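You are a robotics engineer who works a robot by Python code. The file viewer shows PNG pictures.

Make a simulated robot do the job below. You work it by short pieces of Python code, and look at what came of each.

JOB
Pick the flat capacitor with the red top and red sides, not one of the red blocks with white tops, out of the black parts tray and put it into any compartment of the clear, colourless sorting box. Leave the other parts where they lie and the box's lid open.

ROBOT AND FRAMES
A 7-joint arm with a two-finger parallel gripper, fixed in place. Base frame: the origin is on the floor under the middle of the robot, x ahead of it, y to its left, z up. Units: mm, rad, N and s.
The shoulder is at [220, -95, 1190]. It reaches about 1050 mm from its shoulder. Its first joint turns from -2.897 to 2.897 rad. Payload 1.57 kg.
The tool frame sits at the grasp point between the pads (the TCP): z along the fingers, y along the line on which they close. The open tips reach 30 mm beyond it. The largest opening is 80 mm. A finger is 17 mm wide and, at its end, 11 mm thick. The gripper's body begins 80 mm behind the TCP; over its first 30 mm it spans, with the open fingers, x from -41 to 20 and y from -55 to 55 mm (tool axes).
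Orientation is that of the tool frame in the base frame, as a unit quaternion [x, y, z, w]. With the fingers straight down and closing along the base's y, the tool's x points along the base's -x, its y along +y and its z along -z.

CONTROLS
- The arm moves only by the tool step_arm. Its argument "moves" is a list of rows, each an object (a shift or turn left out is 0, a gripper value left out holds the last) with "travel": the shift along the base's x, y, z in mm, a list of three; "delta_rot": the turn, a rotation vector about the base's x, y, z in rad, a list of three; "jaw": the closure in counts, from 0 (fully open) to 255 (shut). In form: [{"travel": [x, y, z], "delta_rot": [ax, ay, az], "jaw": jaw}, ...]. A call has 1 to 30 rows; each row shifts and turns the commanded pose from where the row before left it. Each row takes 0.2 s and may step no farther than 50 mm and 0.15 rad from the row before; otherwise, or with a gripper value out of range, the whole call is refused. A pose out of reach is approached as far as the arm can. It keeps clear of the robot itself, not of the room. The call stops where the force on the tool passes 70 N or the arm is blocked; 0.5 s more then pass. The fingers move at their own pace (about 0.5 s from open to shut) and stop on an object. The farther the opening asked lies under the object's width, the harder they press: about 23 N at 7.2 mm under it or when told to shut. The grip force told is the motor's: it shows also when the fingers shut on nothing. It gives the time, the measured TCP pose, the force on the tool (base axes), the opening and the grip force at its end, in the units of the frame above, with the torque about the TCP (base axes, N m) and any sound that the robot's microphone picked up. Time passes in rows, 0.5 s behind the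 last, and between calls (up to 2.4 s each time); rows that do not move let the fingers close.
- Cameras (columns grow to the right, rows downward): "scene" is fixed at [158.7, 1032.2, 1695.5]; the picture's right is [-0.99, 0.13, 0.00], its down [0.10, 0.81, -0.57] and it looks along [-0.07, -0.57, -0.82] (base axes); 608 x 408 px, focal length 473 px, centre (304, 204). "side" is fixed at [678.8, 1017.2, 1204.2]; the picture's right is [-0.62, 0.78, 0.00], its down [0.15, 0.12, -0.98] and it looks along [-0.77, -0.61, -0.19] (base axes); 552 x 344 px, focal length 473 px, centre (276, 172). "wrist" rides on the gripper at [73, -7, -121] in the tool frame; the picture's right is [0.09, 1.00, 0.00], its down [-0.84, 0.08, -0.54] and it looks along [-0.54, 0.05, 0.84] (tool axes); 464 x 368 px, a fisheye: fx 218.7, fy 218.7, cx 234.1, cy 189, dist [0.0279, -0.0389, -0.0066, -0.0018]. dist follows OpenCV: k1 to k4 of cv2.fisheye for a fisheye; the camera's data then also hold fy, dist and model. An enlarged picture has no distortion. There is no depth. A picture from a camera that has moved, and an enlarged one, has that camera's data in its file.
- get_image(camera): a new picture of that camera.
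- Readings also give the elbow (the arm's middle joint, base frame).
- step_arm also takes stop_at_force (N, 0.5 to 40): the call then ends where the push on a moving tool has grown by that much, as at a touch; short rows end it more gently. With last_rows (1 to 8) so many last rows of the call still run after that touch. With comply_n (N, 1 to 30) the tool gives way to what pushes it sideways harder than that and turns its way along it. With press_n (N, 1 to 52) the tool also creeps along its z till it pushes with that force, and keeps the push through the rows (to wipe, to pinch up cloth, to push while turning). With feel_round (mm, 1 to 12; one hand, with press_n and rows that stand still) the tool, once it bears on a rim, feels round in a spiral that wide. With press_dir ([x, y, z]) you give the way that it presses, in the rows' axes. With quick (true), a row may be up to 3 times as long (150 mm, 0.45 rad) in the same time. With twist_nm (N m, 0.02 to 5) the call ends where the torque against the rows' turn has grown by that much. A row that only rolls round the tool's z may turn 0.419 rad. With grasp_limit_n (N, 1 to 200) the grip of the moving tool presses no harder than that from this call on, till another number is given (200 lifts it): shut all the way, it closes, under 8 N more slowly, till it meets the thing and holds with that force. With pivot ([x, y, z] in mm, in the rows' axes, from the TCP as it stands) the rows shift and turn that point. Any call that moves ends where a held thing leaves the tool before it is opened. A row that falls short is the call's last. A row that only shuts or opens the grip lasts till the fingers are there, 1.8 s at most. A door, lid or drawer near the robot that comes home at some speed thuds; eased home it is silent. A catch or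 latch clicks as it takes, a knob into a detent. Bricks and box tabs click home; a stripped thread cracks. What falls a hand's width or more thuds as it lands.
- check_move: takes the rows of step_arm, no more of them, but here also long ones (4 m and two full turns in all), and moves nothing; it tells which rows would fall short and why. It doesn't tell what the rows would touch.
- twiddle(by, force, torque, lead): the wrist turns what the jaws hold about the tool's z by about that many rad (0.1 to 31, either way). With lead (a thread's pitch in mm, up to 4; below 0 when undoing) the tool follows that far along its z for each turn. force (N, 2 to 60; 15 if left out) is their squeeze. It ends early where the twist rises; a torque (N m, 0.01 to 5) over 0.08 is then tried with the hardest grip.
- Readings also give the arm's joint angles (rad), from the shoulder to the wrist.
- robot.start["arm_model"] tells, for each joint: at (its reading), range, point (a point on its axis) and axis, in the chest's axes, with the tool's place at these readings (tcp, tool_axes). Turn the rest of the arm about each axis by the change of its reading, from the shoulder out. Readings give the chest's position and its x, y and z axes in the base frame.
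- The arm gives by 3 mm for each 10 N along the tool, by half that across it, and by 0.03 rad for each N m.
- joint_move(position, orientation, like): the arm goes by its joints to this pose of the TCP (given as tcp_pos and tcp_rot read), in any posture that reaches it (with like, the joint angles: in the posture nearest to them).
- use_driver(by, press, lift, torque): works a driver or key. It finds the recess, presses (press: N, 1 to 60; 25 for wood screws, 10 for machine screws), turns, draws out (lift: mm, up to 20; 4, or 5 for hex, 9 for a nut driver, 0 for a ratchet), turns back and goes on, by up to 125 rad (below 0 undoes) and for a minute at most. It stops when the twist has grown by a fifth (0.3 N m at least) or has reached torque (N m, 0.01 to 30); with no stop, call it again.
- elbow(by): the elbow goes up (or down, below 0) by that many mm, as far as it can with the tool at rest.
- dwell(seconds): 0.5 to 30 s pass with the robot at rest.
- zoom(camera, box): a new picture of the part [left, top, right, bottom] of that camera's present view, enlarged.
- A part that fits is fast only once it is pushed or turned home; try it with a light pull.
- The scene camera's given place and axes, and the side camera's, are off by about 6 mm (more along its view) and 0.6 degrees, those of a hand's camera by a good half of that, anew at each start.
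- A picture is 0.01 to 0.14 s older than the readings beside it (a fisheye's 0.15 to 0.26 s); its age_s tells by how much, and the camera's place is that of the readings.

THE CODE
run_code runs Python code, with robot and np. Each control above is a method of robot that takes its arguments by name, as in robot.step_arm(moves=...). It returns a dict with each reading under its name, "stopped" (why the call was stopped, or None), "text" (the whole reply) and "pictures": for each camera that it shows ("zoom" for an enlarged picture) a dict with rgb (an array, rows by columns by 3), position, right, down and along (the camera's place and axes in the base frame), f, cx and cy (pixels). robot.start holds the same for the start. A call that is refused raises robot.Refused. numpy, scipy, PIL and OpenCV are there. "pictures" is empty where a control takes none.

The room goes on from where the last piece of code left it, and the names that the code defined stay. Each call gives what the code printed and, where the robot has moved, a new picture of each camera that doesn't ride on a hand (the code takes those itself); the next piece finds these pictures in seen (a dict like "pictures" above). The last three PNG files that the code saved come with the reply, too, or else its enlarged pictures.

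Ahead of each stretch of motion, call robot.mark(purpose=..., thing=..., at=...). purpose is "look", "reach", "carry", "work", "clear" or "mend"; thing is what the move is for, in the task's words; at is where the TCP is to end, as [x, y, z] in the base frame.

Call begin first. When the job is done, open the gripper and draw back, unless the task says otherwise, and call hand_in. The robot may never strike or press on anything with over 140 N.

Request:
begin()

```text
The code runs in /workdir/runs/start0.
time_s: 0.0
tcp_pos: [-213.1, 408.5, 1146.4]
tcp_rot: [0.0, 1.0, 0.0, 0.0]
contact_force: [-0.5, -0.8, -0.7]
torque: [-0.03, 0.0, -0.01]
opening: 79.8
grip_force: 0.0
joint angles: [-2.108, 0.681, 0.284, 1.365, -0.569, 1.325, 2.046]
elbow: [56.0, 157.4, 1502.3]
chest position: [221.0, 0.4, 1189.4]
chest axes: [[1.0, 0.0004, -0.0003], [-0.0004, 1.0, -0.0006], [0.0003, 0.0006, 1.0]]
at 0 s; pictures: scene, side
```

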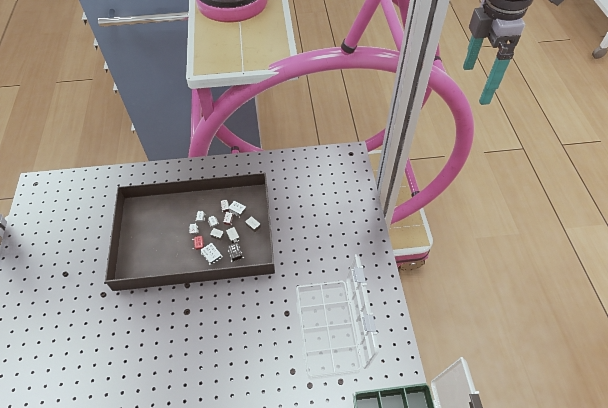

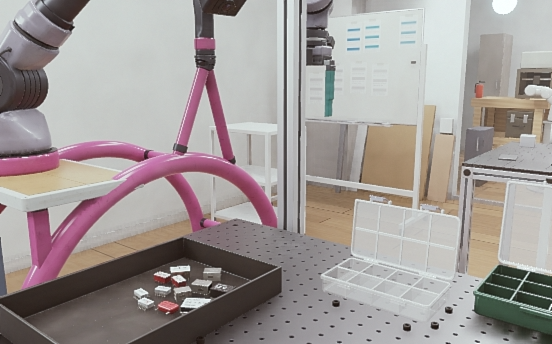

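```python
print(robot.start.keys())
print(robot.start['arm_model'])
for k,v in robot.start['pictures'].items():
    print(k,{a:b for a,b in v.items() if a!='rgb'})
z1=robot.zoom(camera='scene',box=[175,190,277,272])
z2=robot.zoom(camera='side',box=[125,255,240,325])
w=robot.get_image(camera='wrist')
print(w['text'])
from PIL import Image
Image.fromarray(z1['pictures']['zoom']['rgb']).save('a.png')
Image.fromarray(z2['pictures']['zoom']['rgb']).save('b.png')
Image.fromarray(w['pictures']['wrist']['rgb']).save('c.png')
for z in (z1,z2): print({a:b for a,b in z['pictures']['zoom'].items() if a!='rgb'}, z['pictures']['zoom']['rgb'].shape)
print({a:b for a,b in w['pictures']['wrist'].items() if a!='rgb'})
```

```text
dict_keys(['stopped', 'text', 'time_s', 'tcp_pos', 'tcp_rot', 'contact_force', 'torque', 'opening', 'grip_force', 'joint angles', 'elbow', 'chest position', 'chest axes', 'pictures', 'arm_model'])
{'at': [-2.10853, 0.6812, 0.28414, 1.36432, -0.56915, 1.32505, 2.04518], 'range': [[-2.86234, 2.86234], [-1.46608, 2.05949], [-2.56563, 2.56563], [0.03491, 2.56563], [-2.86234, 2.86234], [-2.86234, 2.86234], [-3.00197, 3.00197]], 'point': [[-0.3, -95.6, -149.5], [-0.4, -95.7, 0.5], [-42.4, -25.2, 101.8], [-165.9, 159.3, 313.7], [-256.8, 250.3, 296.3], [-433.8, 406.9, 183.0], [-433.8, 407.0, 113.0]], 'axis': [[0.0003, 0.0006, -1.0], [-0.8589, -0.5122, -0.0005], [-0.3228, 0.5404, 0.7771], [-0.713, -0.6788, 0.1759], [-0.6755, 0.5975, -0.4321], [-0.7701, -0.3955, -0.5006], [0.0001, 0.0009, -1.0]], 'slides': [False, False, False, False, False, False, False], 'tcp': [-433.8, 407.1, -42.0], 'tool_axes': [[-1.0, -0.0005, -0.0001], [-0.0005, 1.0, 0.0009], [0.0001, 0.0009, -1.0]]}
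scene {'position': array([ 158.7, 1032.2, 1695.5]), 'right': array([-0.9921,  0.1251,  0.    ]), 'down': array([ 0.1025,  0.8129, -0.5733]), 'along': array([-0.0717, -0.5688, -0.8194]), 'f': 473.4, 'cx': 304.0, 'cy': 204.0, 'age_s': 0.089}
wrist {'position': array([-285.3,  401. , 1267.5]), 'right': array([-9.280e-02,  9.957e-01,  3.000e-04]), 'down': array([0.837 , 0.0778, 0.5416]), 'along': array([ 0.5393,  0.0505, -0.8406]), 'f': 218.7, 'cx': 234.1, 'cy': 189.0, 'fy': 218.7, 'dist': array([ 0.0279, -0.0389, -0.0066, -0.0018]), 'model': 'fisheye', 'age_s': 0.192}
side {'position': array([ 678.8, 1017.2, 1204.2]), 'right': array([-0.6208,  0.784 ,  0.    ]), 'down': array([ 0.1507,  0.1193, -0.9814]), 'along': array([-0.7694, -0.6092, -0.1922]), 'f': 472.6, 'cx': 276.0, 'cy': 172.0, 'age_s': 0.106}
taken
{'position': array([ 158.7, 1032.2, 1695.5]), 'right': array([-0.9921,  0.1251,  0.    ]), 'down': array([ 0.1025,  0.8129, -0.5733]), 'along': array([-0.0717, -0.5688, -0.8194]), 'f': 2355.2, 'cx': 692.1, 'cy': 69.7, 'age_s': 0.089} (408, 608, 3)
{'position': array([ 678.8, 1017.2, 1204.2]), 'right': array([-0.6208,  0.784 ,  0.    ]), 'down': array([ 0.1507,  0.1193, -0.9814]), 'along': array([-0.7694, -0.6092, -0.1922]), 'f': 2268.3, 'cx': 724.8, 'cy': -394.4, 'age_s': 0.106} (344, 552, 3)
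{'position': array([-285.3,  401. , 1267.5]), 'right': array([-9.280e-02,  9.957e-01,  3.000e-04]), 'down': array([0.837 , 0.0778, 0.5416]), 'along': array([ 0.5393,  0.0505, -0.8406]), 'f': 218.7, 'cx': 234.1, 'cy': 189.0, 'fy': 218.7, 'dist': array([ 0.0279, -0.0389, -0.0066, -0.0018]), 'model': 'fisheye', 'age_s': 0.192}
at 0 s; pictures: a.png, b.png, c.png
```

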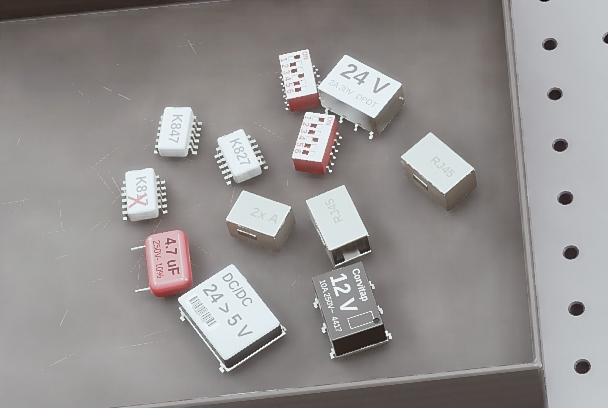

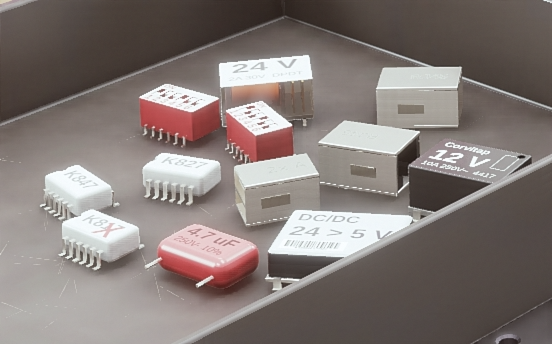

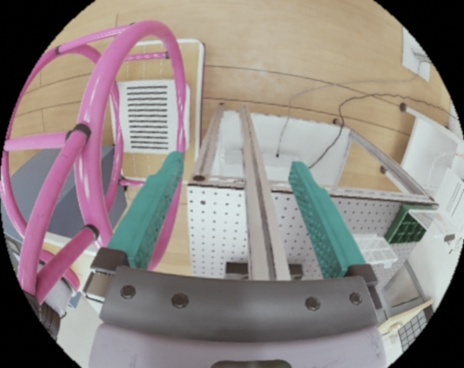

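```python
import cv2
def ray(c,u,v):
    if c.get('model')=='fisheye':
        K=np.array([[c['f'],0,c['cx']],[0,c['fy'],c['cy']],[0,0,1.]])
        x,y=cv2.fisheye.undistortPoints(np.array([[[u,v]]],float),K,np.array(c['dist']))[0,0]
    else:
        x=(u-c['cx'])/c['f'];y=(v-c['cy'])/c['f']
    d=np.array(c['along'])+x*np.array(c['right'])+y*np.array(c['down'])
    return np.array(c['position'],float),d/np.linalg.norm(d)
def tri(*rs):
    A=np.zeros((3,3));b=np.zeros(3)
    for p,d in rs:
        M=np.eye(3)-np.outer(d,d);A+=M;b+=M@p
    x=np.linalg.solve(A,b)
    return x,[round(float(np.linalg.norm(np.cross(x-p,d))),1) for p,d in rs]
def onz(c,u,v,z):
    p,d=ray(c,u,v);return p+d*(z-p[2])/d[2]
def proj(c,P):
    q=np.array(P,float)-c['position'];x,y,z=q@c['right'],q@c['down'],q@c['along']
    if c.get('model')=='fisheye':
        K=np.array([[c['f'],0,c['cx']],[0,c['fy'],c['cy']],[0,0,1.]])
        return cv2.fisheye.distortPoints(np.array([[[x/z,y/z]]]),K,np.array(c['dist']))[0,0]
    return np.array([c['cx']+c['f']*x/z,c['cy']+c['f']*y/z])
np.set_printoptions(precision=3,suppress=True)
Z1=z1['pictures']['zoom'];Z2=z2['pictures']['zoom'];W0=w['pictures']['wrist']
SC=robot.start['pictures']['scene'];SD=robot.start['pictures']['side']
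print('cap',tri(ray(Z1,168,257),ray(Z2,208,243)))
print('X',tri(ray(Z1,138,201),ray(Z2,107,227)))
print('24V',tri(ray(Z1,362,84),ray(Z2,266,69)))
def zoom(cam,box,name):
    z=robot.zoom(camera=cam,box=box)['pictures']['zoom']
    Image.fromarray(z['rgb']).save(name);return z
Z3=zoom('scene',[270,245,420,395],'a.png')
Z4=zoom('side',[305,185,480,335],'b.png')
Z5=zoom('scene',[300,0,608,260],'c.png')
```

```text
cap (array([304.952, 541.481, 904.88 ]), [4.4, 4.4])
X (array([317.314, 513.695, 905.446]), [5.3, 5.3])
24V (array([225.94 , 474.281, 913.105]), [4.8, 4.8])
at 0 s; pictures: a.png, b.png, c.png
```

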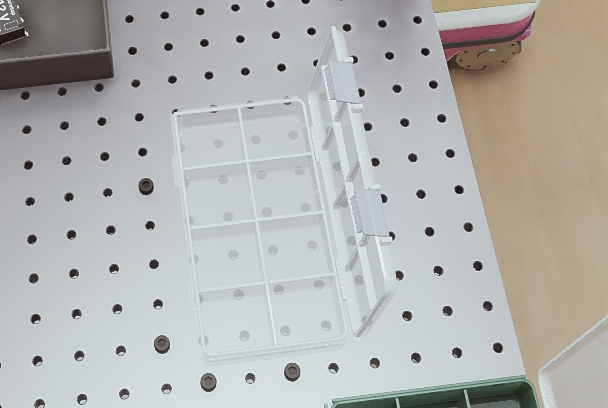

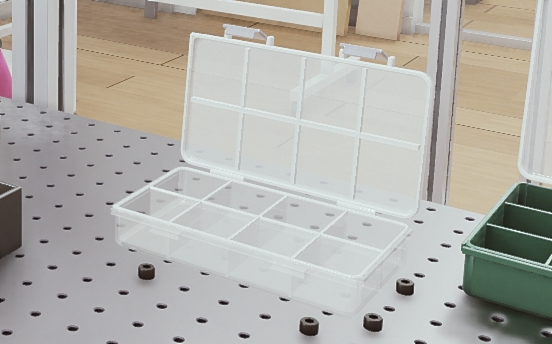

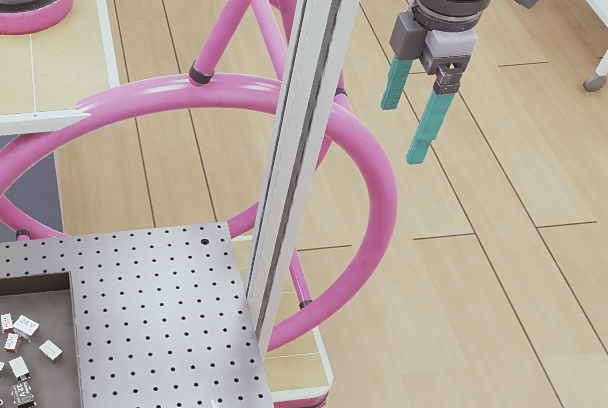

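```python
for n,a,b in [('screw1',(146,184),(147,267)),('screw2',(162,342),(309,321)),('screw3',(208,380),(373,317)),('screw4',(292,370),(405,282)),
 ('boxc1',(173,112),(112,207)),('boxc2',(304,98),(183,166)),('boxc3',(204,358),(362,282)),('boxc4',(345,340),(411,225)),('lidtop1',(333,26),(191,33)),('lidtop2',(393,288),(432,74))]:
    print(n,tri(ray(Z3,*a),ray(Z4,*b)))
print('table corner',tri(ray(SC,364,142),ray(SD,237,220)))
print('tray corner',tri(ray(SC,266,174),ray(SD,184,237)),tri(ray(SC,274,264),ray(SD,281,267)))
for u,v in [(379,190),(388,222),(393,222)]: print(onz(SC,u,v,895))
for u in (279,292,305):
    p,d=ray(SD,u,220); print(u,[p+d*(x-p[0])/d[0] for x in (0,-30,-60)])
Z6=zoom('side',[200,0,420,260],'a.png')
Z7=zoom('wrist',[150,80,350,300],'b.png')
Z8=zoom('side',[0,0,300,344],'c.png')
```

```text
screw1 (array([149.099, 706.922, 901.355]), [2.3, 2.3])
screw2 (array([149.594, 809.02 , 901.732]), [1.3, 1.3])
screw3 (array([124.876, 834.95 , 902.491]), [1.0, 1.0])
screw4 (array([ 74.541, 835.541, 903.168]), [1.1, 1.1])
boxc1 (array([126.888, 667.482, 921.538]), [2.8, 2.8])
boxc2 (array([ 40.113, 669.555, 923.383]), [2.4, 2.4])
boxc3 (array([126.304, 827.624, 921.718]), [0.5, 0.5])
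boxc4 (array([ 43.265, 827.58 , 925.253]), [1.6, 1.6])
lidtop1 (array([  29.26 ,  667.412, 1016.229]), [3.3, 3.3])
lidtop2 (array([  26.676,  828.253, 1016.762]), [1.7, 1.7])
table corner (array([-67.574, 317.977, 893.311]), [3.0, 3.0])
tray corner (array([163.151, 412.554, 933.865]), [5.9, 5.9]) (array([163.958, 623.615, 934.348]), [4.2, 4.2])
[-72.646 460.569 895.   ]
[-73.343 541.457 895.   ]
[-83.315 542.714 895.   ]
279 [array([  0.   , 486.984, 942.832]), array([-30.   , 463.551, 931.281]), array([-60.   , 440.118, 919.73 ])]
292 [array([  0.   , 517.552, 948.59 ]), array([-30.   , 495.47 , 937.294]), array([-60.   , 473.387, 925.997])]
305 [array([  0.   , 546.801, 954.1  ]), array([-30.   , 526.012, 943.047]), array([-60.   , 505.222, 931.994])]
at 0 s; pictures: a.png, b.png, c.png
```

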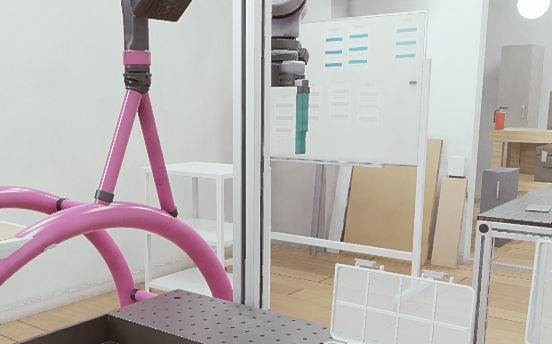

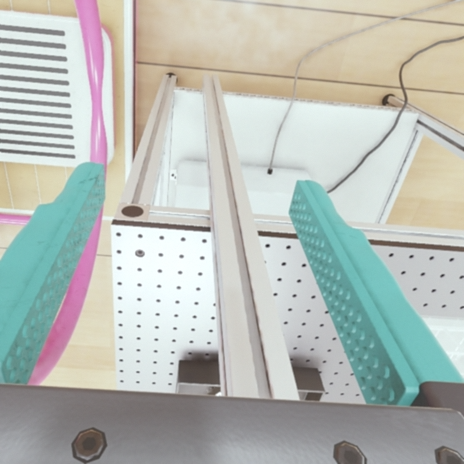

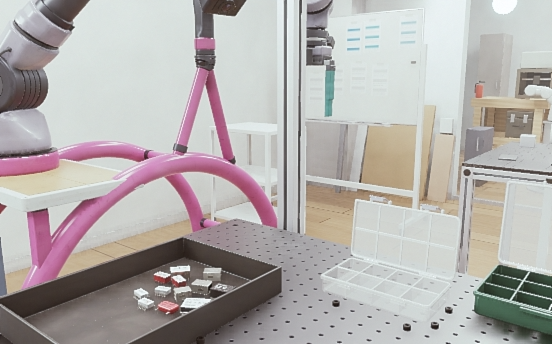

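```python
def az(c,u,v):
    p,d=ray(c,u,v);d=d[:2]/np.linalg.norm(d[:2]);return p[:2],d
for n,c,pts in [('sceneL',Z5,[(305,0),(247,290)]),('sceneR',Z5,[(358,0),(270,340)]),('wristL',Z7,[(204,80),(222,395)]),('wristR',Z7,[(217,78),(298,398)]),('sideL',SD,[(277,10),(279,220)]),('sideR',SD,[(306,10),(305,220)])]:
    for u,v in pts:
        p,d=az(c,u,v)
        if n.startswith('scene'): print(n,[p+d*(y-p[1])/d[1] for y in (400,440,480)])
        else: print(n,[p+d*(x-p[0])/d[0] for x in (-120,-100,-80)])
print('pink joint',tri(ray(SC,348,48),ray(SD,180,148)))
print('pink top ring', tri(ray(SC,365,57),ray(SD,190,162)))
for u,v in [(205,45),(205,20),(245,5),(195,5)]:
    p,d=ray(SD,u,v);print(u,v,[p+d*(x-p[0])/d[0] for x in (0,-100,-200)])
print(proj(SC,[-213.1,408.5+45,1116.4]),proj(SC,[-213.1,408.5-45,1116.4]),proj(SD,[-213.1,408.5+45,1116.4]))
Image.fromarray(W0['rgb']).resize((1392,1104),Image.BICUBIC).save('a.png')
Z9=zoom('scene',[180,222,220,262],'b.png')
Z10=zoom('side',[145,290,195,322],'c.png')
print(Z9['f'],Z10['f'])
```

```text
sceneL [array([-88.743, 400.   ]), array([-73.087, 440.   ]), array([-57.431, 480.   ])]
sceneL [array([-91.904, 400.   ]), array([-76.048, 440.   ]), array([-60.192, 480.   ])]
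sceneR [array([-142.054,  400.   ]), array([-123.025,  440.   ]), array([-103.996,  480.   ])]
sceneR [array([-148.706,  400.   ]), array([-129.256,  440.   ]), array([-109.806,  480.   ])]
wristL [array([-120.   ,  439.747]), array([-100.   ,  444.435]), array([-80.   , 449.123])]
wristL [array([-120.  ,  430.51]), array([-100.  ,  434.08]), array([-80.   , 437.651])]
wristR [array([-120.   ,  469.503]), array([-100.   ,  477.791]), array([-80.   , 486.079])]
wristR [array([-120.   ,  468.351]), array([-100. ,  476.5]), array([-80.   , 484.649])]
sideL [array([-120.  ,  387.35]), array([-100.  ,  403.12]), array([-80.  , 418.89])]
sideL [array([-120.   ,  393.252]), array([-100.   ,  408.874]), array([-80.   , 424.496])]
sideR [array([-120.   ,  459.895]), array([-100.   ,  473.849]), array([-80.   , 487.803])]
sideR [array([-120.   ,  463.643]), array([-100.   ,  477.503]), array([-80.   , 491.363])]
pink joint (array([ -43.046,  167.866, 1042.827]), [7.6, 7.6])
pink top ring (array([ -88.894,  149.554, 1001.137]), [8.3, 8.3])
205 45 [array([   0.   ,  298.23 , 1271.952]), array([-100.   ,  192.312, 1281.933]), array([-200.   ,   86.394, 1291.914])]
205 20 [array([   0.   ,  300.228, 1319.84 ]), array([-100.   ,  194.604, 1336.876]), array([-200.   ,   88.981, 1353.911])]
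245 5 [array([   0.   ,  407.109, 1338.402]), array([-100.   ,  317.231, 1358.173]), array([-200.   ,  227.354, 1377.943])]
195 5 [array([   0.   ,  272.557, 1350.708]), array([-100.   ,  162.857, 1372.292]), array([-200.   ,   53.157, 1393.875])]
[473.025 103.351] [457.163  69.907] [326.466 119.844]
4828.2 5080.1
at 0 s; pictures: a.png, b.png, c.png
```

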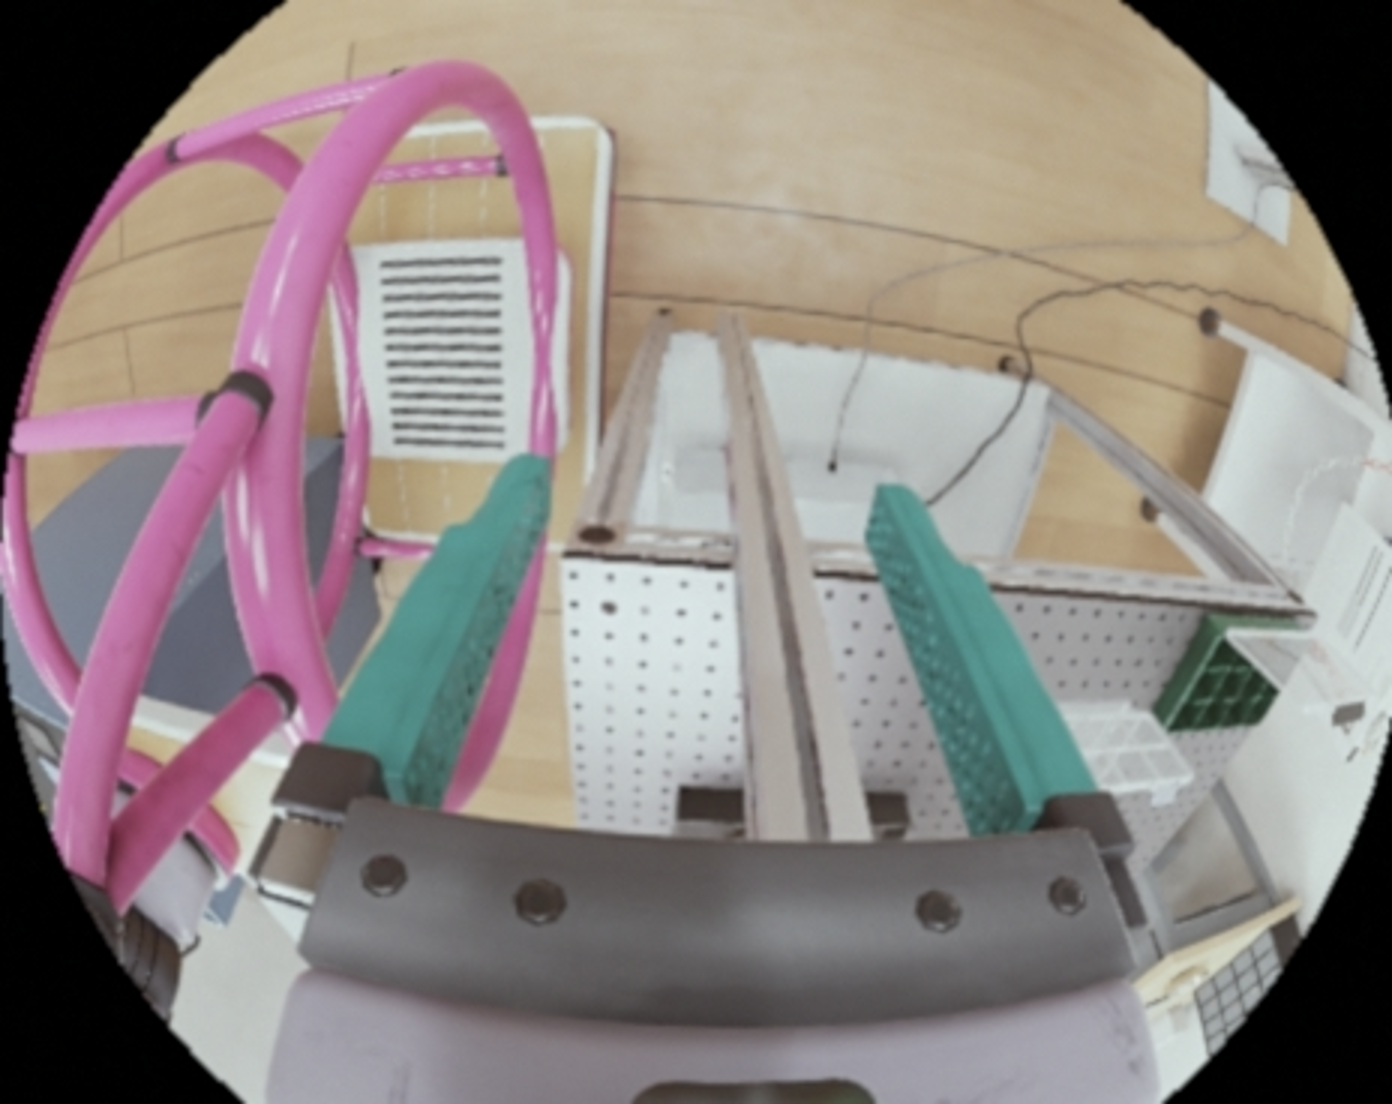

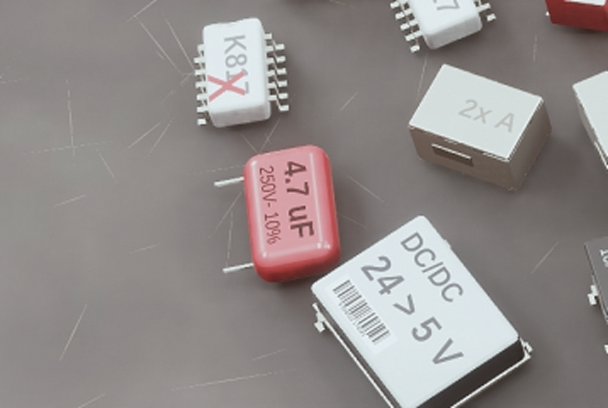

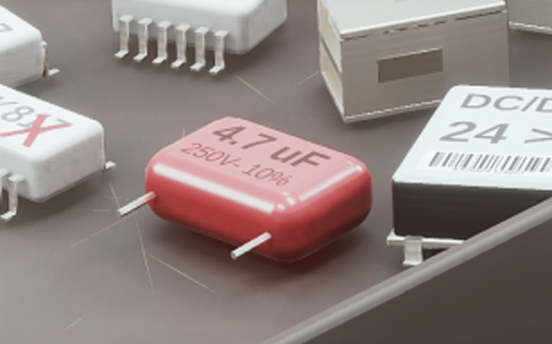

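```python
print('j2',tri(ray(SC,348,48),ray(W0,92,232)), tri(ray(SC,348,48),ray(W0,92,232),ray(SD,180,148)))
print('j1',tri(ray(SC,437,60),ray(W0,80,133)), tri(ray(SC,437,60),ray(W0,80,133),ray(SD,232,163)))
print('apex',tri(ray(SD,205,66),ray(W0,28,296)))
Za=zoom('side',[160,0,290,90],'a.png')
Zb=zoom('wrist',[0,220,130,368],'b.png')
Zc=zoom('scene',[330,0,608,130],'c.png')
```

```text
j2 (array([ -42.886,  191.248, 1052.493]), [0.3, 0.3]) (array([ -36.37 ,  180.564, 1046.934]), [8.8, 4.6, 9.5])
j1 (array([-218.902,  243.748, 1059.793]), [12.5, 12.5]) (array([-214.416,  187.21 , 1002.884]), [36.3, 20.6, 22.3])
apex (array([ -98.496,  193.162, 1229.463]), [5.3, 5.3])
at 0 s; pictures: a.png, b.png, c.png
```

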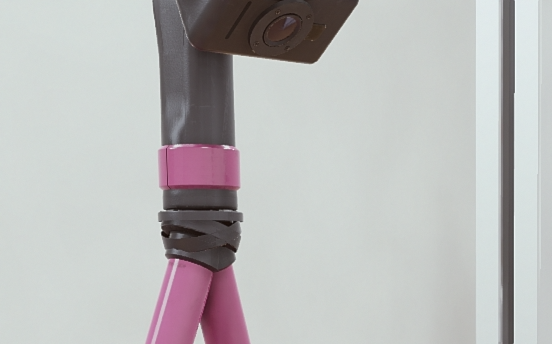

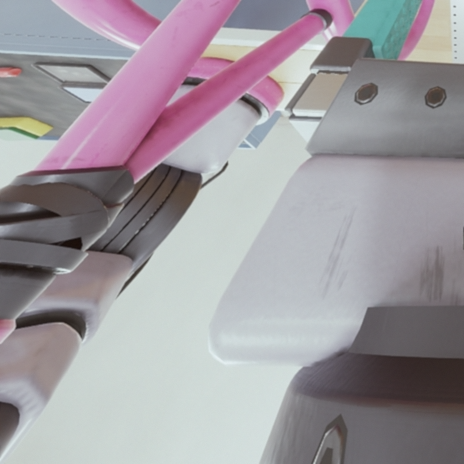

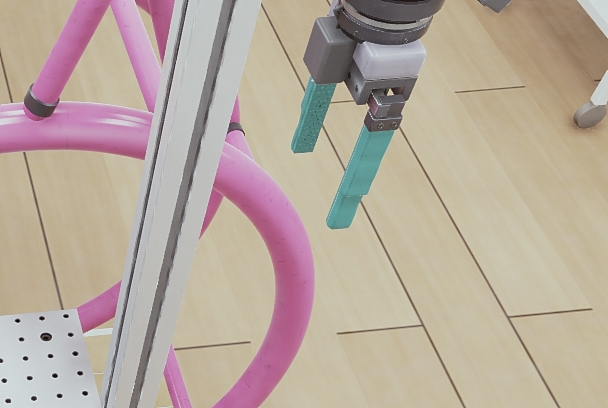

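```python
print('apex',tri(ray(Za,198,265),ray(Zb,85,172)))
from scipy import ndimage as ndi
def holes(c,thr=0.6,amin=8,amax=400):
    g=cv2.cvtColor(c['rgb'],cv2.COLOR_RGB2GRAY).astype(float)
    bg=cv2.medianBlur(g.astype(np.uint8),31).astype(float)
    m=(g<thr*bg)&(bg>110)
    l,n=ndi.label(m);out=[]
    for i,s in enumerate(ndi.find_objects(l)):
        mm=(l[s]==i+1);mm=ndi.binary_fill_holes(mm)
        if amin<=mm.sum()<=amax and s[0].start>0 and s[1].start>0 and s[0].stop<g.shape[0] and s[1].stop<g.shape[1]:
            yy,xx=np.nonzero(mm);out.append((xx.mean()+s[1].start,yy.mean()+s[0].start,mm.sum()))
    return np.array(out)
obs_sc=[]
for box in ([0,160,200,294],[0,274,200,408],[150,274,350,408],[230,140,430,274],[240,250,440,384]):
    c=robot.zoom(camera='scene',box=box)['pictures']['zoom']
    h=holes(c,0.55,15,140)
    for u,v,a in h: obs_sc.append(((u+0.5-c['cx'])/c['f'],(v+0.5-c['cy'])/c['f']))
obs_sc=np.array(obs_sc)
obs_sd=[]
for box in ([180,215,330,308],[200,250,350,344],[330,250,480,344]):
    c=robot.zoom(camera='side',box=box)['pictures']['zoom']
    h=holes(c,0.7,8,140)
    for u,v,a in h: obs_sd.append(((u+0.5-c['cx'])/c['f'],(v+0.5-c['cy'])/c['f']))
obs_sd=np.array(obs_sd)
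def plane_pts(c,o,z):
    d=c['along']+o[:,:1]*c['right']+o[:,1:]*c['down']
    return c['position']+d*((z-c['position'][2])/d[:,2:])
A=plane_pts(SC,obs_sc,894);B=plane_pts(SD,obs_sd,894)
im=np.full((1300,1600,3),255,np.uint8)
for P,col in ((A,(255,0,0)),(B,(0,0,255))):
    for p in P: cv2.circle(im,(int((700-p[0])*2),int((p[1]-280)*2)),3,col,-1)
Image.fromarray(im).save('a.png');print(len(A),len(B))
```

```text
apex (array([ -99.567,  189.799, 1224.549]), [2.8, 2.8])
542 192
at 0 s; pictures: a.png
```

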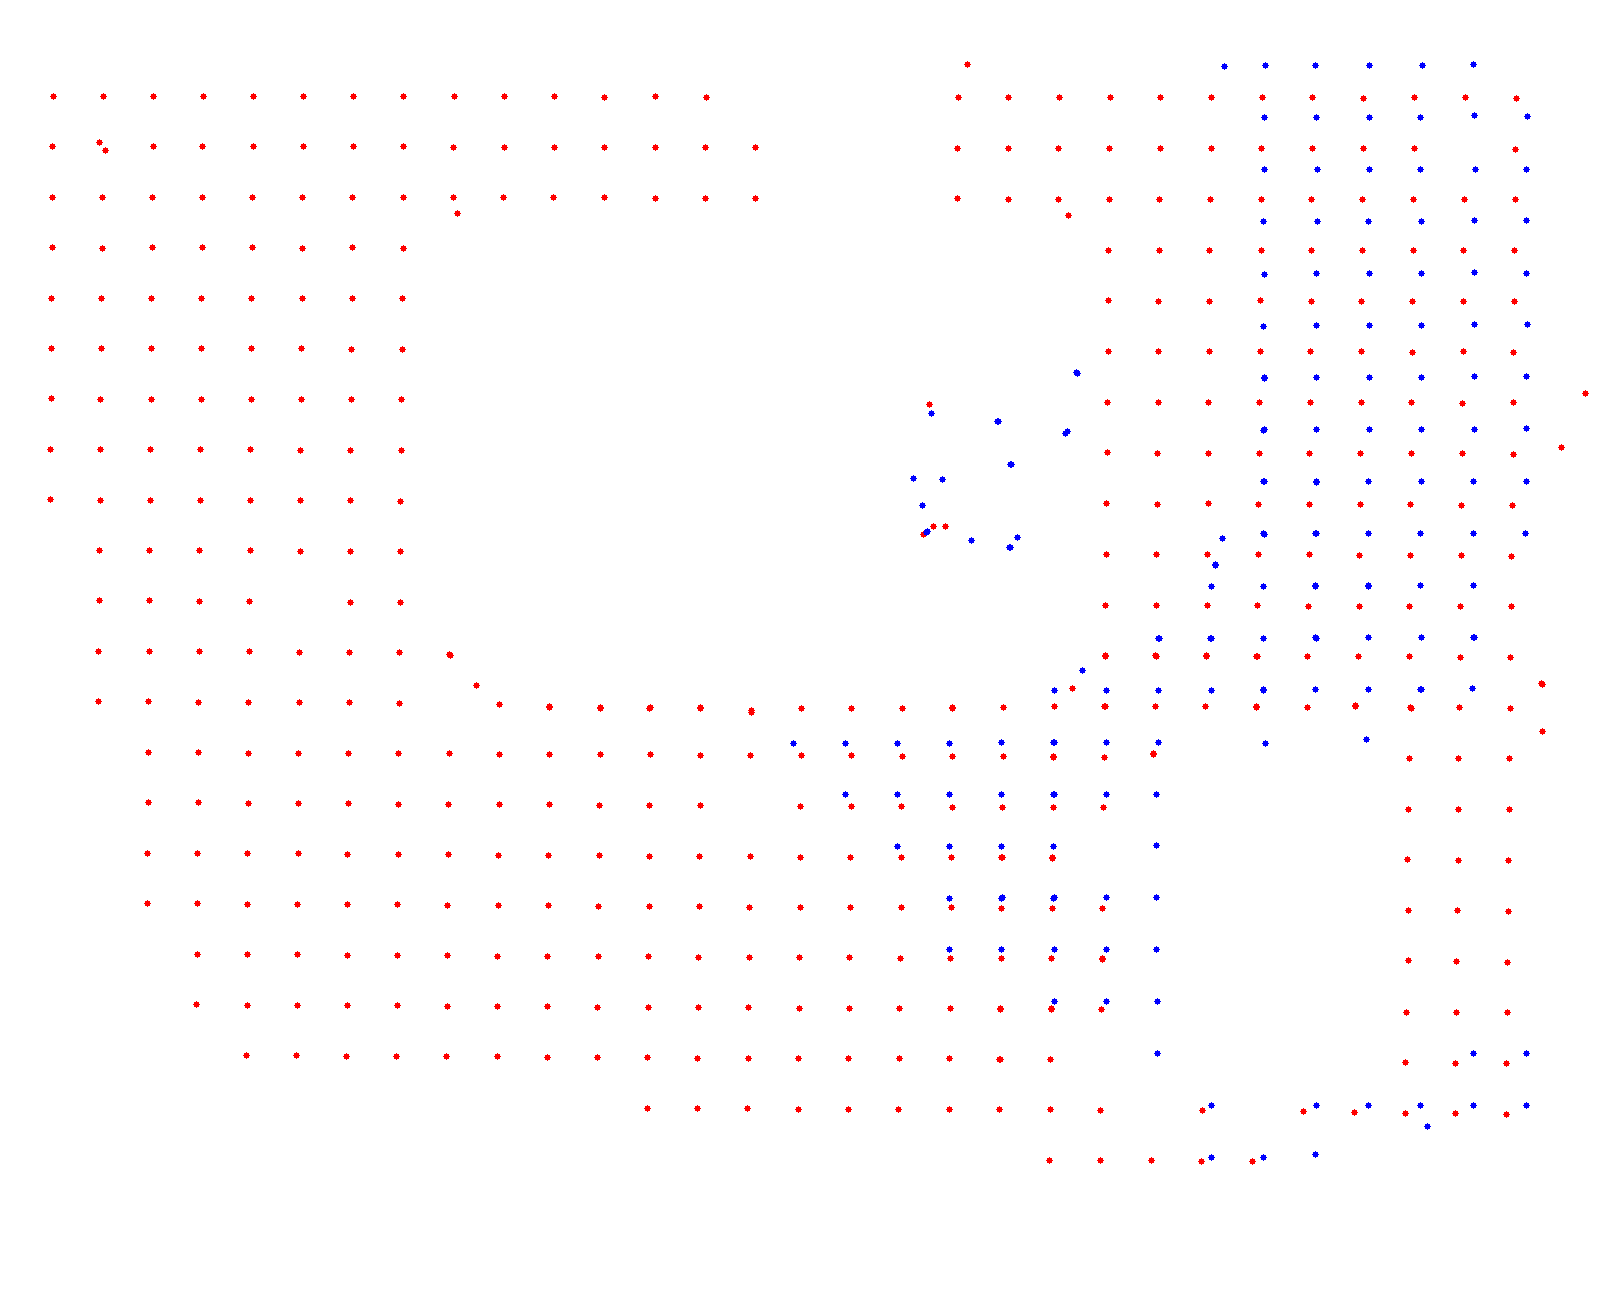

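```python
from scipy.optimize import least_squares
from scipy.spatial.transform import Rotation as Ro
def assign(P,anch):
    src=np.array([[700-a[0]/2,280+a[1]/2] for a in anch],np.float32);dst=np.array([a[2:] for a in anch],np.float32)
    H,_=cv2.findHomography(src,dst)
    for it in range(3):
        g=cv2.perspectiveTransform(P[None,:,:2].astype(np.float32),H)[0];r=np.round(g);ok=np.linalg.norm(g-r,axis=1)<(0.12 if it==0 else 0.05)
        H,_=cv2.findHomography(P[ok,:2].astype(np.float32),r[ok])
    return r,ok
ia,oka=assign(A,[(1516,98,0,0),(1506,1114,0,20),(53,96,29,0),(1050,1109,9,20)])
ib,okb=assign(B,[(1473,64,1,0),(1526,1105,0,20),(1054,690,9,12),(1054,1001,9,18),(1265,65,5,0)])
print(oka.sum(),okb.sum())
def adj(c,p):
    R=Ro.from_rotvec(p[3:6]).as_matrix();d=dict(c)
    d['position']=c['position']+p[:3]
    for k in ('right','down','along'): d[k]=R@c[k]
    return d
def nproj(c,P):
    q=P-c['position'];return np.stack([q@c['right']/(q@c['along']),q@c['down']/(q@c['along'])],-1)
def grid(ij,t):
    cs,sn=np.cos(t[3]),np.sin(t[3]);x=ij[:,0]*t[4];y=ij[:,1]*t[4]
    return np.stack([t[0]+cs*x-sn*y,t[1]+sn*x+cs*y,np.full(len(x),t[2])],1)
def res(p):
    t=p[12:17];r=[]
    r.append(((nproj(adj(SC,p[:6]),grid(ia[oka],t))-obs_sc[oka])*473/0.3).ravel())
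    r.append(((nproj(adj(SD,p[6:12]),grid(ib[okb],t))-obs_sd[okb])*473/0.3).ravel())
    r+= [p[0:3]/4,p[3:6]/0.006,p[6:9]/4,p[9:12]/0.006,[(t[4]-25)/0.3]]
    return np.concatenate(r)
p0=np.r_[np.zeros(12),-55,330,897,0,25]
s=least_squares(res,p0,loss='soft_l1',x_scale=np.r_[1,1,1,.001,.001,.001,1,1,1,.001,.001,.001,1,1,1,.001,.1])
PB=s.x;print(PB[:3],np.degrees(PB[3:6]),PB[6:9],np.degrees(PB[9:12]),PB[12:],np.std(s.fun))
def C(c):
    return adj(c,PB[:6]) if abs(c['position'][0]-158.7)<1 else adj(c,PB[6:12])
for n,a,b in [('lead1 tip',(215,184),(120,212)),('lead2 tip',(223,271),(234,255)),('lead1 root',(244,180),(153,195)),('lead2 root',(252,266),(268,237)),('X',(226,87),(35,130)),('dcdc corner',(311,287),(393,180)),('dcdc c2',(421,215),(450,86))]:
    print(n,tri(ray(C(Z9),a[0]+.5,a[1]+.5),ray(C(Z10),b[0]+.5,b[1]+.5)))
for n,a,b in [('screw1',(146,184),(147,267)),('screw4',(292,370),(405,282)),
 ('boxc1',(173,112),(112,207)),('boxc2',(304,98),(183,166)),('boxc3',(204,358),(362,282)),('boxc4',(345,340),(411,225)),('lidtop1',(333,26),(191,33)),('lidtop2',(393,288),(432,74))]:
    print(n,tri(ray(C(Z3),*a),ray(C(Z4),*b)))
Zf1=zoom('scene',[450,30,530,110],'a.png')
Zf2=zoom('side',[300,55,360,125],'b.png')
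def topdown(c,x0,x1,y0,y1,z,s=10):
    xs=x1-np.arange(int((x1-x0)*s))/s;ys=y0+np.arange(int((y1-y0)*s))/s
    X,Y=np.meshgrid(xs,ys);P=np.stack([X,Y,np.full_like(X,z)],-1)
    n=nproj(c,P);im=cv2.remap(c['rgb'],(n[...,0]*c['f']+c['cx']-.5).astype(np.float32),(n[...,1]*c['f']+c['cy']-.5).astype(np.float32),cv2.INTER_CUBIC)
    for x in range(int(np.ceil(x0/10)*10),int(x1)+1,10):
        u=int((x1-x)*s);cv2.line(im,(u,0),(u,im.shape[0]),(0,200,255),1);cv2.putText(im,str(x),(u+2,12),0,.4,(255,255,0))
    for y in range(int(np.ceil(y0/10)*10),int(y1)+1,10):
        v=int((y-y0)*s);cv2.line(im,(0,v),(im.shape[1],v),(0,200,255),1);cv2.putText(im,str(y),(2,v-2),0,.4,(255,255,0))
    return im
Image.fromarray(topdown(C(Z9),250,340,500,590,909)).save('c.png')
```

```text
499 162
[3.614 0.473 1.886] [ 0.184 -0.526  0.236] [-3.615 -0.473 -1.886] [-0.016 -0.246 -0.179] [-42.257 338.287 899.93   -0.005  25.127] 0.31372191234099467
lead1 tip (array([328.985, 545.692, 909.178]), [0.2, 0.2])
lead2 tip (array([327.262, 564.789, 909.079]), [0.2, 0.2])
lead1 root (array([323.646, 545.274, 909.008]), [0.3, 0.3])
lead2 root (array([321.882, 564.378, 909.021]), [0.2, 0.2])
X (array([326.508, 526.475, 912.82 ]), [0.3, 0.3])
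dcdc corner (array([309.947, 573.292, 914.28 ]), [0.3, 0.3])
dcdc c2 (array([289.57 , 560.396, 914.486]), [0.4, 0.4])
screw1 (array([160.575, 714.066, 906.195]), [0.2, 0.2])
screw4 (array([ 86.293, 840.052, 906.244]), [0.1, 0.1])
boxc1 (array([138.251, 674.991, 925.627]), [0.1, 0.1])
boxc2 (array([ 52.018, 676.445, 926.277]), [0.4, 0.4])
boxc3 (array([137.692, 832.394, 925.103]), [0.8, 0.8])
boxc4 (array([ 54.836, 831.957, 927.341]), [0.2, 0.2])
lidtop1 (array([  39.9  ,  673.445, 1016.797]), [0.2, 0.2])
lidtop2 (array([  37.015,  832.009, 1016.437]), [0.0, 0.0])
at 0 s; pictures: a.png, b.png, c.png
```

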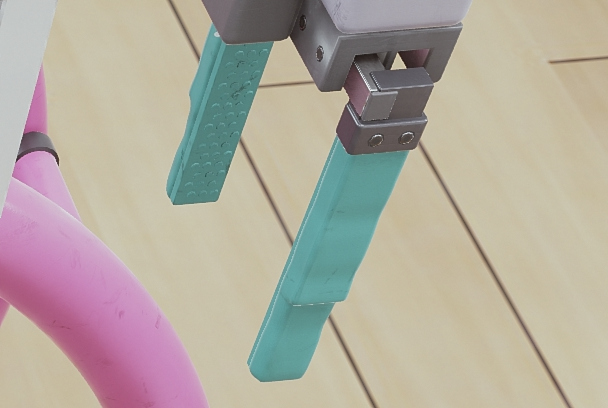

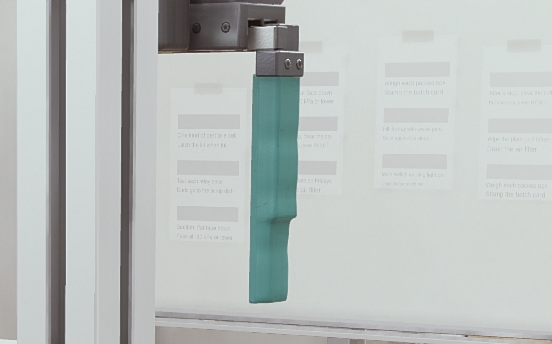

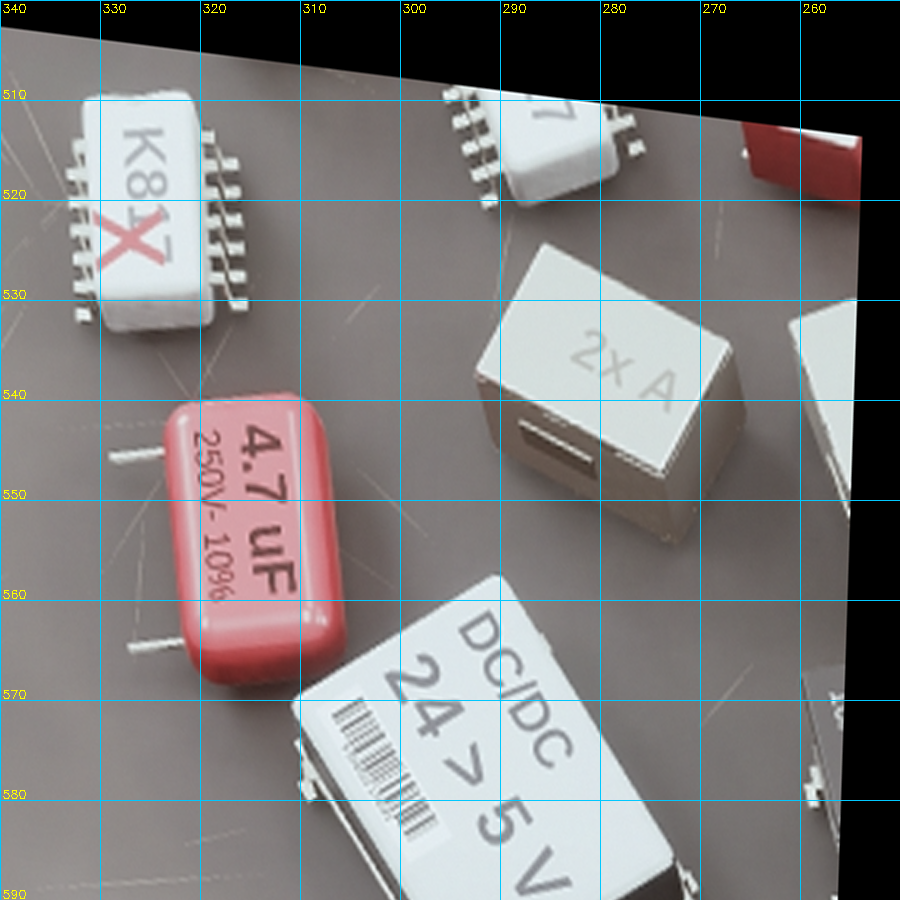

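```python
T0=np.array(robot.start['tcp_pos'])
def nn(c,u,v): return np.array([(u+.5-c['cx'])/c['f'],(v+.5-c['cy'])/c['f']])
anch=[(0,nn(Zf1,195,203.5),T0+[0,-39.9,-30]),(0,nn(Zf1,248,364),T0+[8.3,39.9,-30]),(1,nn(Zf2,250,301),T0+[8.3,39.9,-30])]
def res2(p):
    r=[res(p)]
    for k,o,P in anch:
        c=adj(SC,p[:6]) if k==0 else adj(SD,p[6:12])
        r.append((nproj(c,P)-o)*473/0.4)
    return np.concatenate(r)
XS=np.r_[1,1,1,.001,.001,.001,1,1,1,.001,.001,.001,1,1,1,.001,.1]
print('before',res2(PB)[-6:])
s=least_squares(res2,PB,x_scale=XS);PB=s.x
print(PB[:3],np.degrees(PB[3:6]),PB[6:9],np.degrees(PB[9:12]),PB[12:],s.fun[-6:])
for n,a,b in [('lead1 root',(244,180),(153,195)),('lead2 root',(252,266),(268,237))]:
    print(n,tri(ray(C(Z9),a[0]+.5,a[1]+.5),ray(C(Z10),b[0]+.5,b[1]+.5)))
for n,c,pts in [('sceneL',C(Z5),[(305,0),(247,290)]),('sceneR',C(Z5),[(358,0),(270,340)]),('sideL',C(SD),[(277,10),(279,220)]),('sideR',C(SD),[(306,10),(305,220)])]:
    for u,v in pts:
        p,d=az(c,u,v)
        if n.startswith('scene'): print(n,[p+d*(y-p[1])/d[1] for y in (440,480)])
        else: print(n,[p+d*(x-p[0])/d[0] for x in (-110,-70)])
for y in (380,360,340,320,300,280,250,200):
    r=robot.check_move(moves=[{'travel':[0,y-408.5,0]},{'travel':[110,0,0]},{'travel':[150,0,0]}])
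    print(y,r['text'])
Zb1=zoom('scene',[290,250,390,330],'a.png')
Zb2=zoom('side',[315,190,415,310],'b.png')
Zb3=zoom('scene',[290,305,390,385],'c.png')
```

```text
before [-10.542  -1.729 -12.429  -5.071 -11.013   3.043]
[ 5.93  -4.265 -0.245] [ 0.177 -0.524  0.549] [-0.619 -2.479 -4.46 ] [-0.013 -0.249  0.138] [-36.403 331.476 896.917   0.001  25.157] [ 0.896  1.487 -0.827 -1.205 -0.565 -0.046]
lead1 root (array([328.8  , 540.722, 906.007]), [0.3, 0.3])
lead2 root (array([326.928, 559.842, 906.021]), [0.2, 0.2])
sceneL [array([-56., 440.]), array([-40.99, 480.  ])]
sceneL [array([-55.54, 440.  ]), array([-40.561, 480.   ])]
sceneR [array([-105.245,  440.   ]), array([-86.884, 480.   ])]
sceneR [array([-107.13,  440.  ]), array([-88.641, 480.   ])]
sideL [array([-110.   ,  390.661]), array([-70.   , 422.332])]
sideL [array([-110.   ,  394.897]), array([-70.   , 426.353])]
sideR [array([-110.   ,  462.425]), array([-70.   , 490.454])]
sideR [array([-110.   ,  464.761]), array([-70.   , 492.671])]
380 every row is in reach
360 every row is in reach
340 would fall short: row 2, 3 (row 2: the arm would meet the robot's body; short by 49.0 mm and 0.0 rad; another posture of the arm reaches the last pose)
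320 would fall short: row 2, 3 (row 2: the arm would meet the robot's body; short by 85.0 mm and 0.0 rad; another posture of the arm reaches the last pose)
300 would fall short: row 1, 2, 3 (row 1: the arm would meet the robot's body; short by 12.0 mm and 0.0 rad; another posture of the arm reaches the last pose)
280 would fall short: row 1, 2, 3 (row 1: the arm would meet the robot's body; short by 31.0 mm and 0.0 rad; another posture of the arm reaches the last pose)
250 would fall short: row 1, 2, 3 (row 1: the arm would meet the robot's body; short by 69.0 mm and 0.0 rad; another posture of the arm reaches the last pose)
200 would fall short: row 1, 2, 3 (row 1: the arm would meet the robot's body; short by 114.0 mm and 0.0 rad; another posture of the arm reaches the last pose)
at 0 s; pictures: scene, side, a.png, b.png, c.png
```

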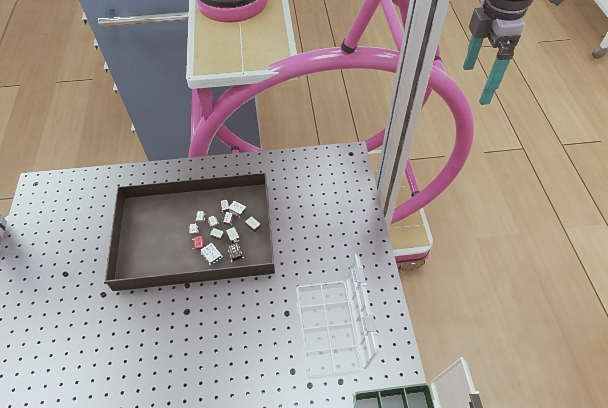

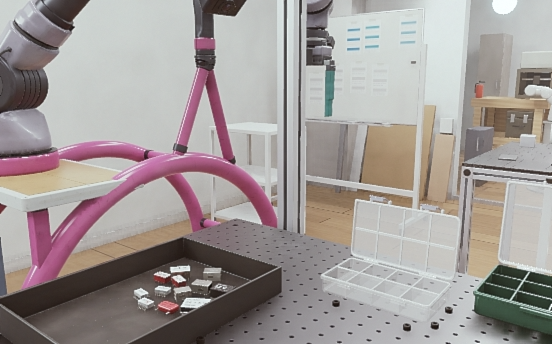

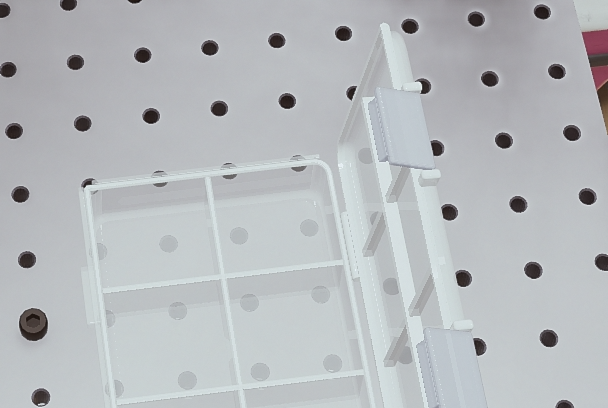

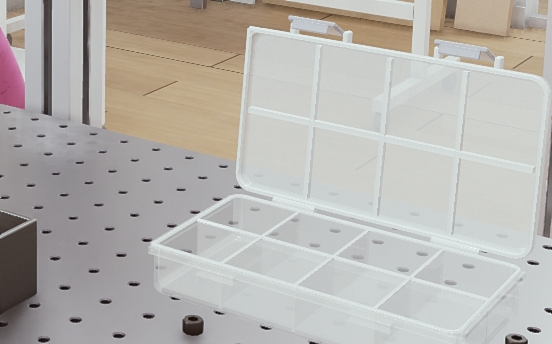

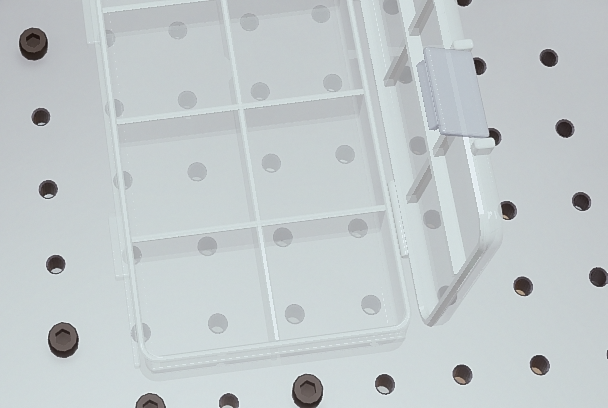

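```python
for dz in (-60,-30,0,40,80,120,160,200,260):
    best=None
    for y in range(370,240,-10):
        r=robot.check_move(moves=[{'travel':[30,y-408.5,dz]},{'travel':[110,0,0]},{'travel':[150,0,0]}])
        if 'every row' in r['text']: best=y
        else: break
    print(dz,best,r['text'][:120])
Zw=zoom('side',[285,0,365,70],'a.png')
Zw2=zoom('scene',[460,0,570,70],'b.png')
Zw3=zoom('wrist',[330,200,464,368],'c.png')
```

```text
-60 300 would fall short: row 2, 3 (row 2: the arm would meet the robot's body; short by 86.0 mm and 0.0 rad; another posture of
-30 340 would fall short: row 2 (row 2: the arm would meet the robot's body; short by 60.0 mm and 0.0 rad; another posture of th
0 350 would fall short: row 2, 3 (row 2: the arm would meet the robot's body; short by 74.0 mm and 0.0 rad; another posture of
40 330 would fall short: row 2, 3 (row 2: the arm would meet the robot's body; short by 89.0 mm and 0.0 rad; another posture of
80 330 would fall short: row 2, 3 (row 2: the arm would meet the robot's body; short by 76.0 mm and 0.0 rad; another posture of
120 340 would fall short: row 2, 3 (row 2: the arm would meet the robot's body; short by 84.0 mm and 0.0 rad; another posture of
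160 350 would fall short: row 2, 3 (row 2: the arm would meet the robot's body; short by 84.0 mm and 0.0 rad; another posture of
200 350 would fall short: row 2, 3 (row 2: the arm would meet the robot's body; short by 84.0 mm and 0.0 rad; another posture of
260 350 would fall short: row 2, 3 (row 2: the arm would meet the robot's body; short by 76.0 mm and 0.0 rad; another posture of
at 0 s; pictures: scene, side, a.png, b.png, c.png
```

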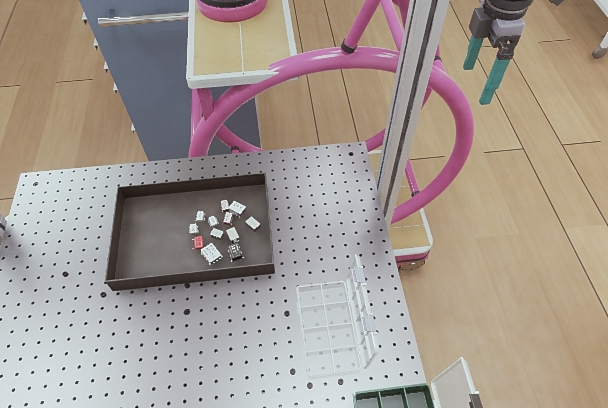

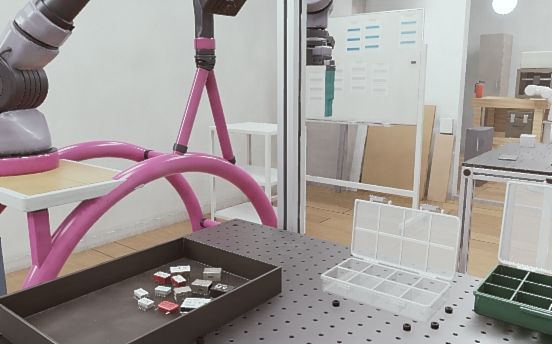

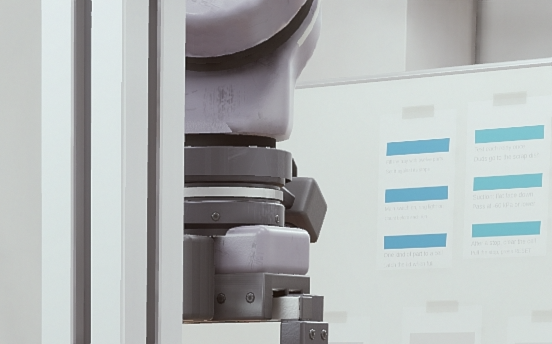

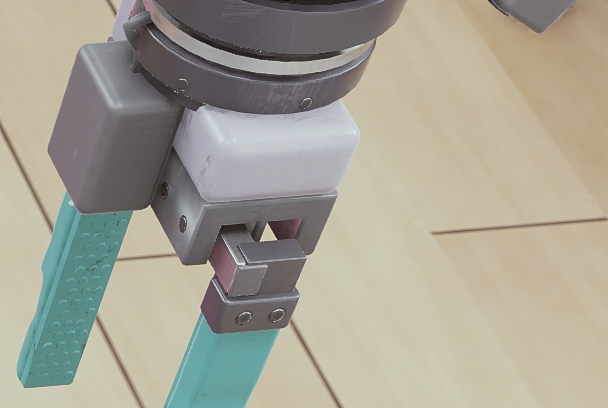

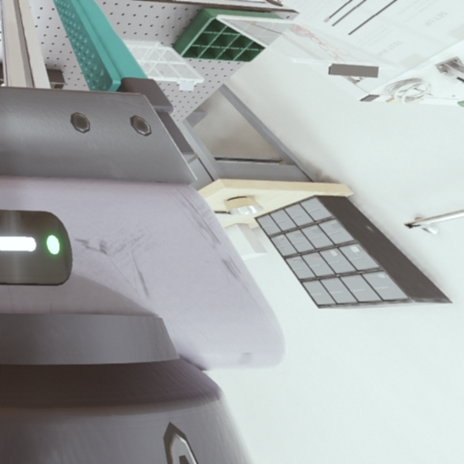

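```python
print('wrist ctr px',proj(C(Zw),[-213,407,1372]),Zw['f'])
def redmask(c,seed=None):
    im=c['rgb'].astype(int);m=((im[...,0]-im[...,1])>38)
    l,n=ndi.label(m)
    if seed is None: k=np.argmax(np.bincount(l.ravel())[1:])+1
    else: k=l[seed[1],seed[0]]
    return ndi.binary_fill_holes(l==k)
angs=np.linspace(0,2*np.pi,48,endpoint=False);DIRS=np.stack([np.cos(angs),np.sin(angs)],1)
def supp(m):
    yy,xx=np.nonzero(m);return (np.stack([xx+.5,yy+.5],1)@DIRS.T).max(0)+.3
sph=np.array([[np.cos(a)*np.cos(b),np.sin(a)*np.cos(b),np.sin(b)] for a in np.linspace(0,2*np.pi,48,endpoint=False)+.01 for b in np.linspace(-1.56,1.56,24)])
def rbox(p):
    h=np.array(p[4:7])/2-p[7];P=np.sign(sph)*h+sph*p[7]
    return Ro.from_rotvec([0,0,p[3]]).apply(P)+p[:3]
def pix(c,P):
    n=nproj(c,P);return n*c['f']+[c['cx'],c['cy']]
s9=supp(redmask(Z9,(300,265)));s10=supp(redmask(Z10,(320,235)))
def rr(p): return np.r_[(pix(C(Z9),rbox(p))@DIRS.T).max(0)-s9,(pix(C(Z10),rbox(p))@DIRS.T).max(0)-s10]
f=least_squares(rr,[320,550,906,.09,16.5,26,10,2.5]);CAP=f.x;print(CAP,np.degrees(CAP[3]),np.std(f.fun))
for n,a,b in [('dcdc corner',(311,287),(393,180)),('dcdc c2',(421,215),(450,86)),('2xA corner',(409,123),(340,35)),('K817 pin',(202,122),(5,216)),('lead1 tip',(215,184),(120,212)),('lead2 tip',(223,271),(234,255))]:
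    print(n,tri(ray(C(Z9),a[0]+.5,a[1]+.5),ray(C(Z10),b[0]+.5,b[1]+.5)))
for n,a,b in [('cross1',(223,276),(261,236)),('cross2',(240,386),(325,254)),('latch1 a',(374,98),(289,17)),('latch1 b',(383,160),(331,25)),('lid corner',(385,24),(250,28))]:
    print(n,tri(ray(C(Zb1),a[0]+.5,a[1]+.5),ray(C(Zb2),b[0]+.5,b[1]+.5)))
Image.fromarray(topdown(C(Zb1),40,160,660,760,922,8)).save('a.png')
Image.fromarray(topdown(C(Zb3),40,160,740,840,922,8)).save('b.png')
```

```text
wrist ctr px [214.562 -17.34 ] 2322.3
[319.83  549.006 906.151   0.112  16.398  25.92    8.336   3.52 ] 6.43796731957572 1.1937416906383613
dcdc corner (array([314.93 , 568.704, 911.288]), [0.3, 0.3])
dcdc c2 (array([294.6  , 555.68 , 911.495]), [0.4, 0.4])
2xA corner (array([296.313, 536.644, 913.423]), [0.2, 0.2])
K817 pin (array([338.047, 523.854, 901.534]), [0.4, 0.4])
lead1 tip (array([334.142, 541.17 , 906.177]), [0.2, 0.2])
lead2 tip (array([332.312, 560.282, 906.079]), [0.2, 0.2])
cross1 (array([ 99.084, 708.669, 922.434]), [0.2, 0.2])
cross2 (array([ 99.303, 745.734, 922.207]), [1.8, 1.8])
latch1 a (array([  53.878,  697.912, 1025.384]), [1.3, 1.3])
latch1 b (array([  54.419,  720.4  , 1025.423]), [0.2, 0.2])
lid corner (array([  43.346,  667.967, 1013.133]), [0.2, 0.2])
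at 0 s; pictures: a.png, b.png
```

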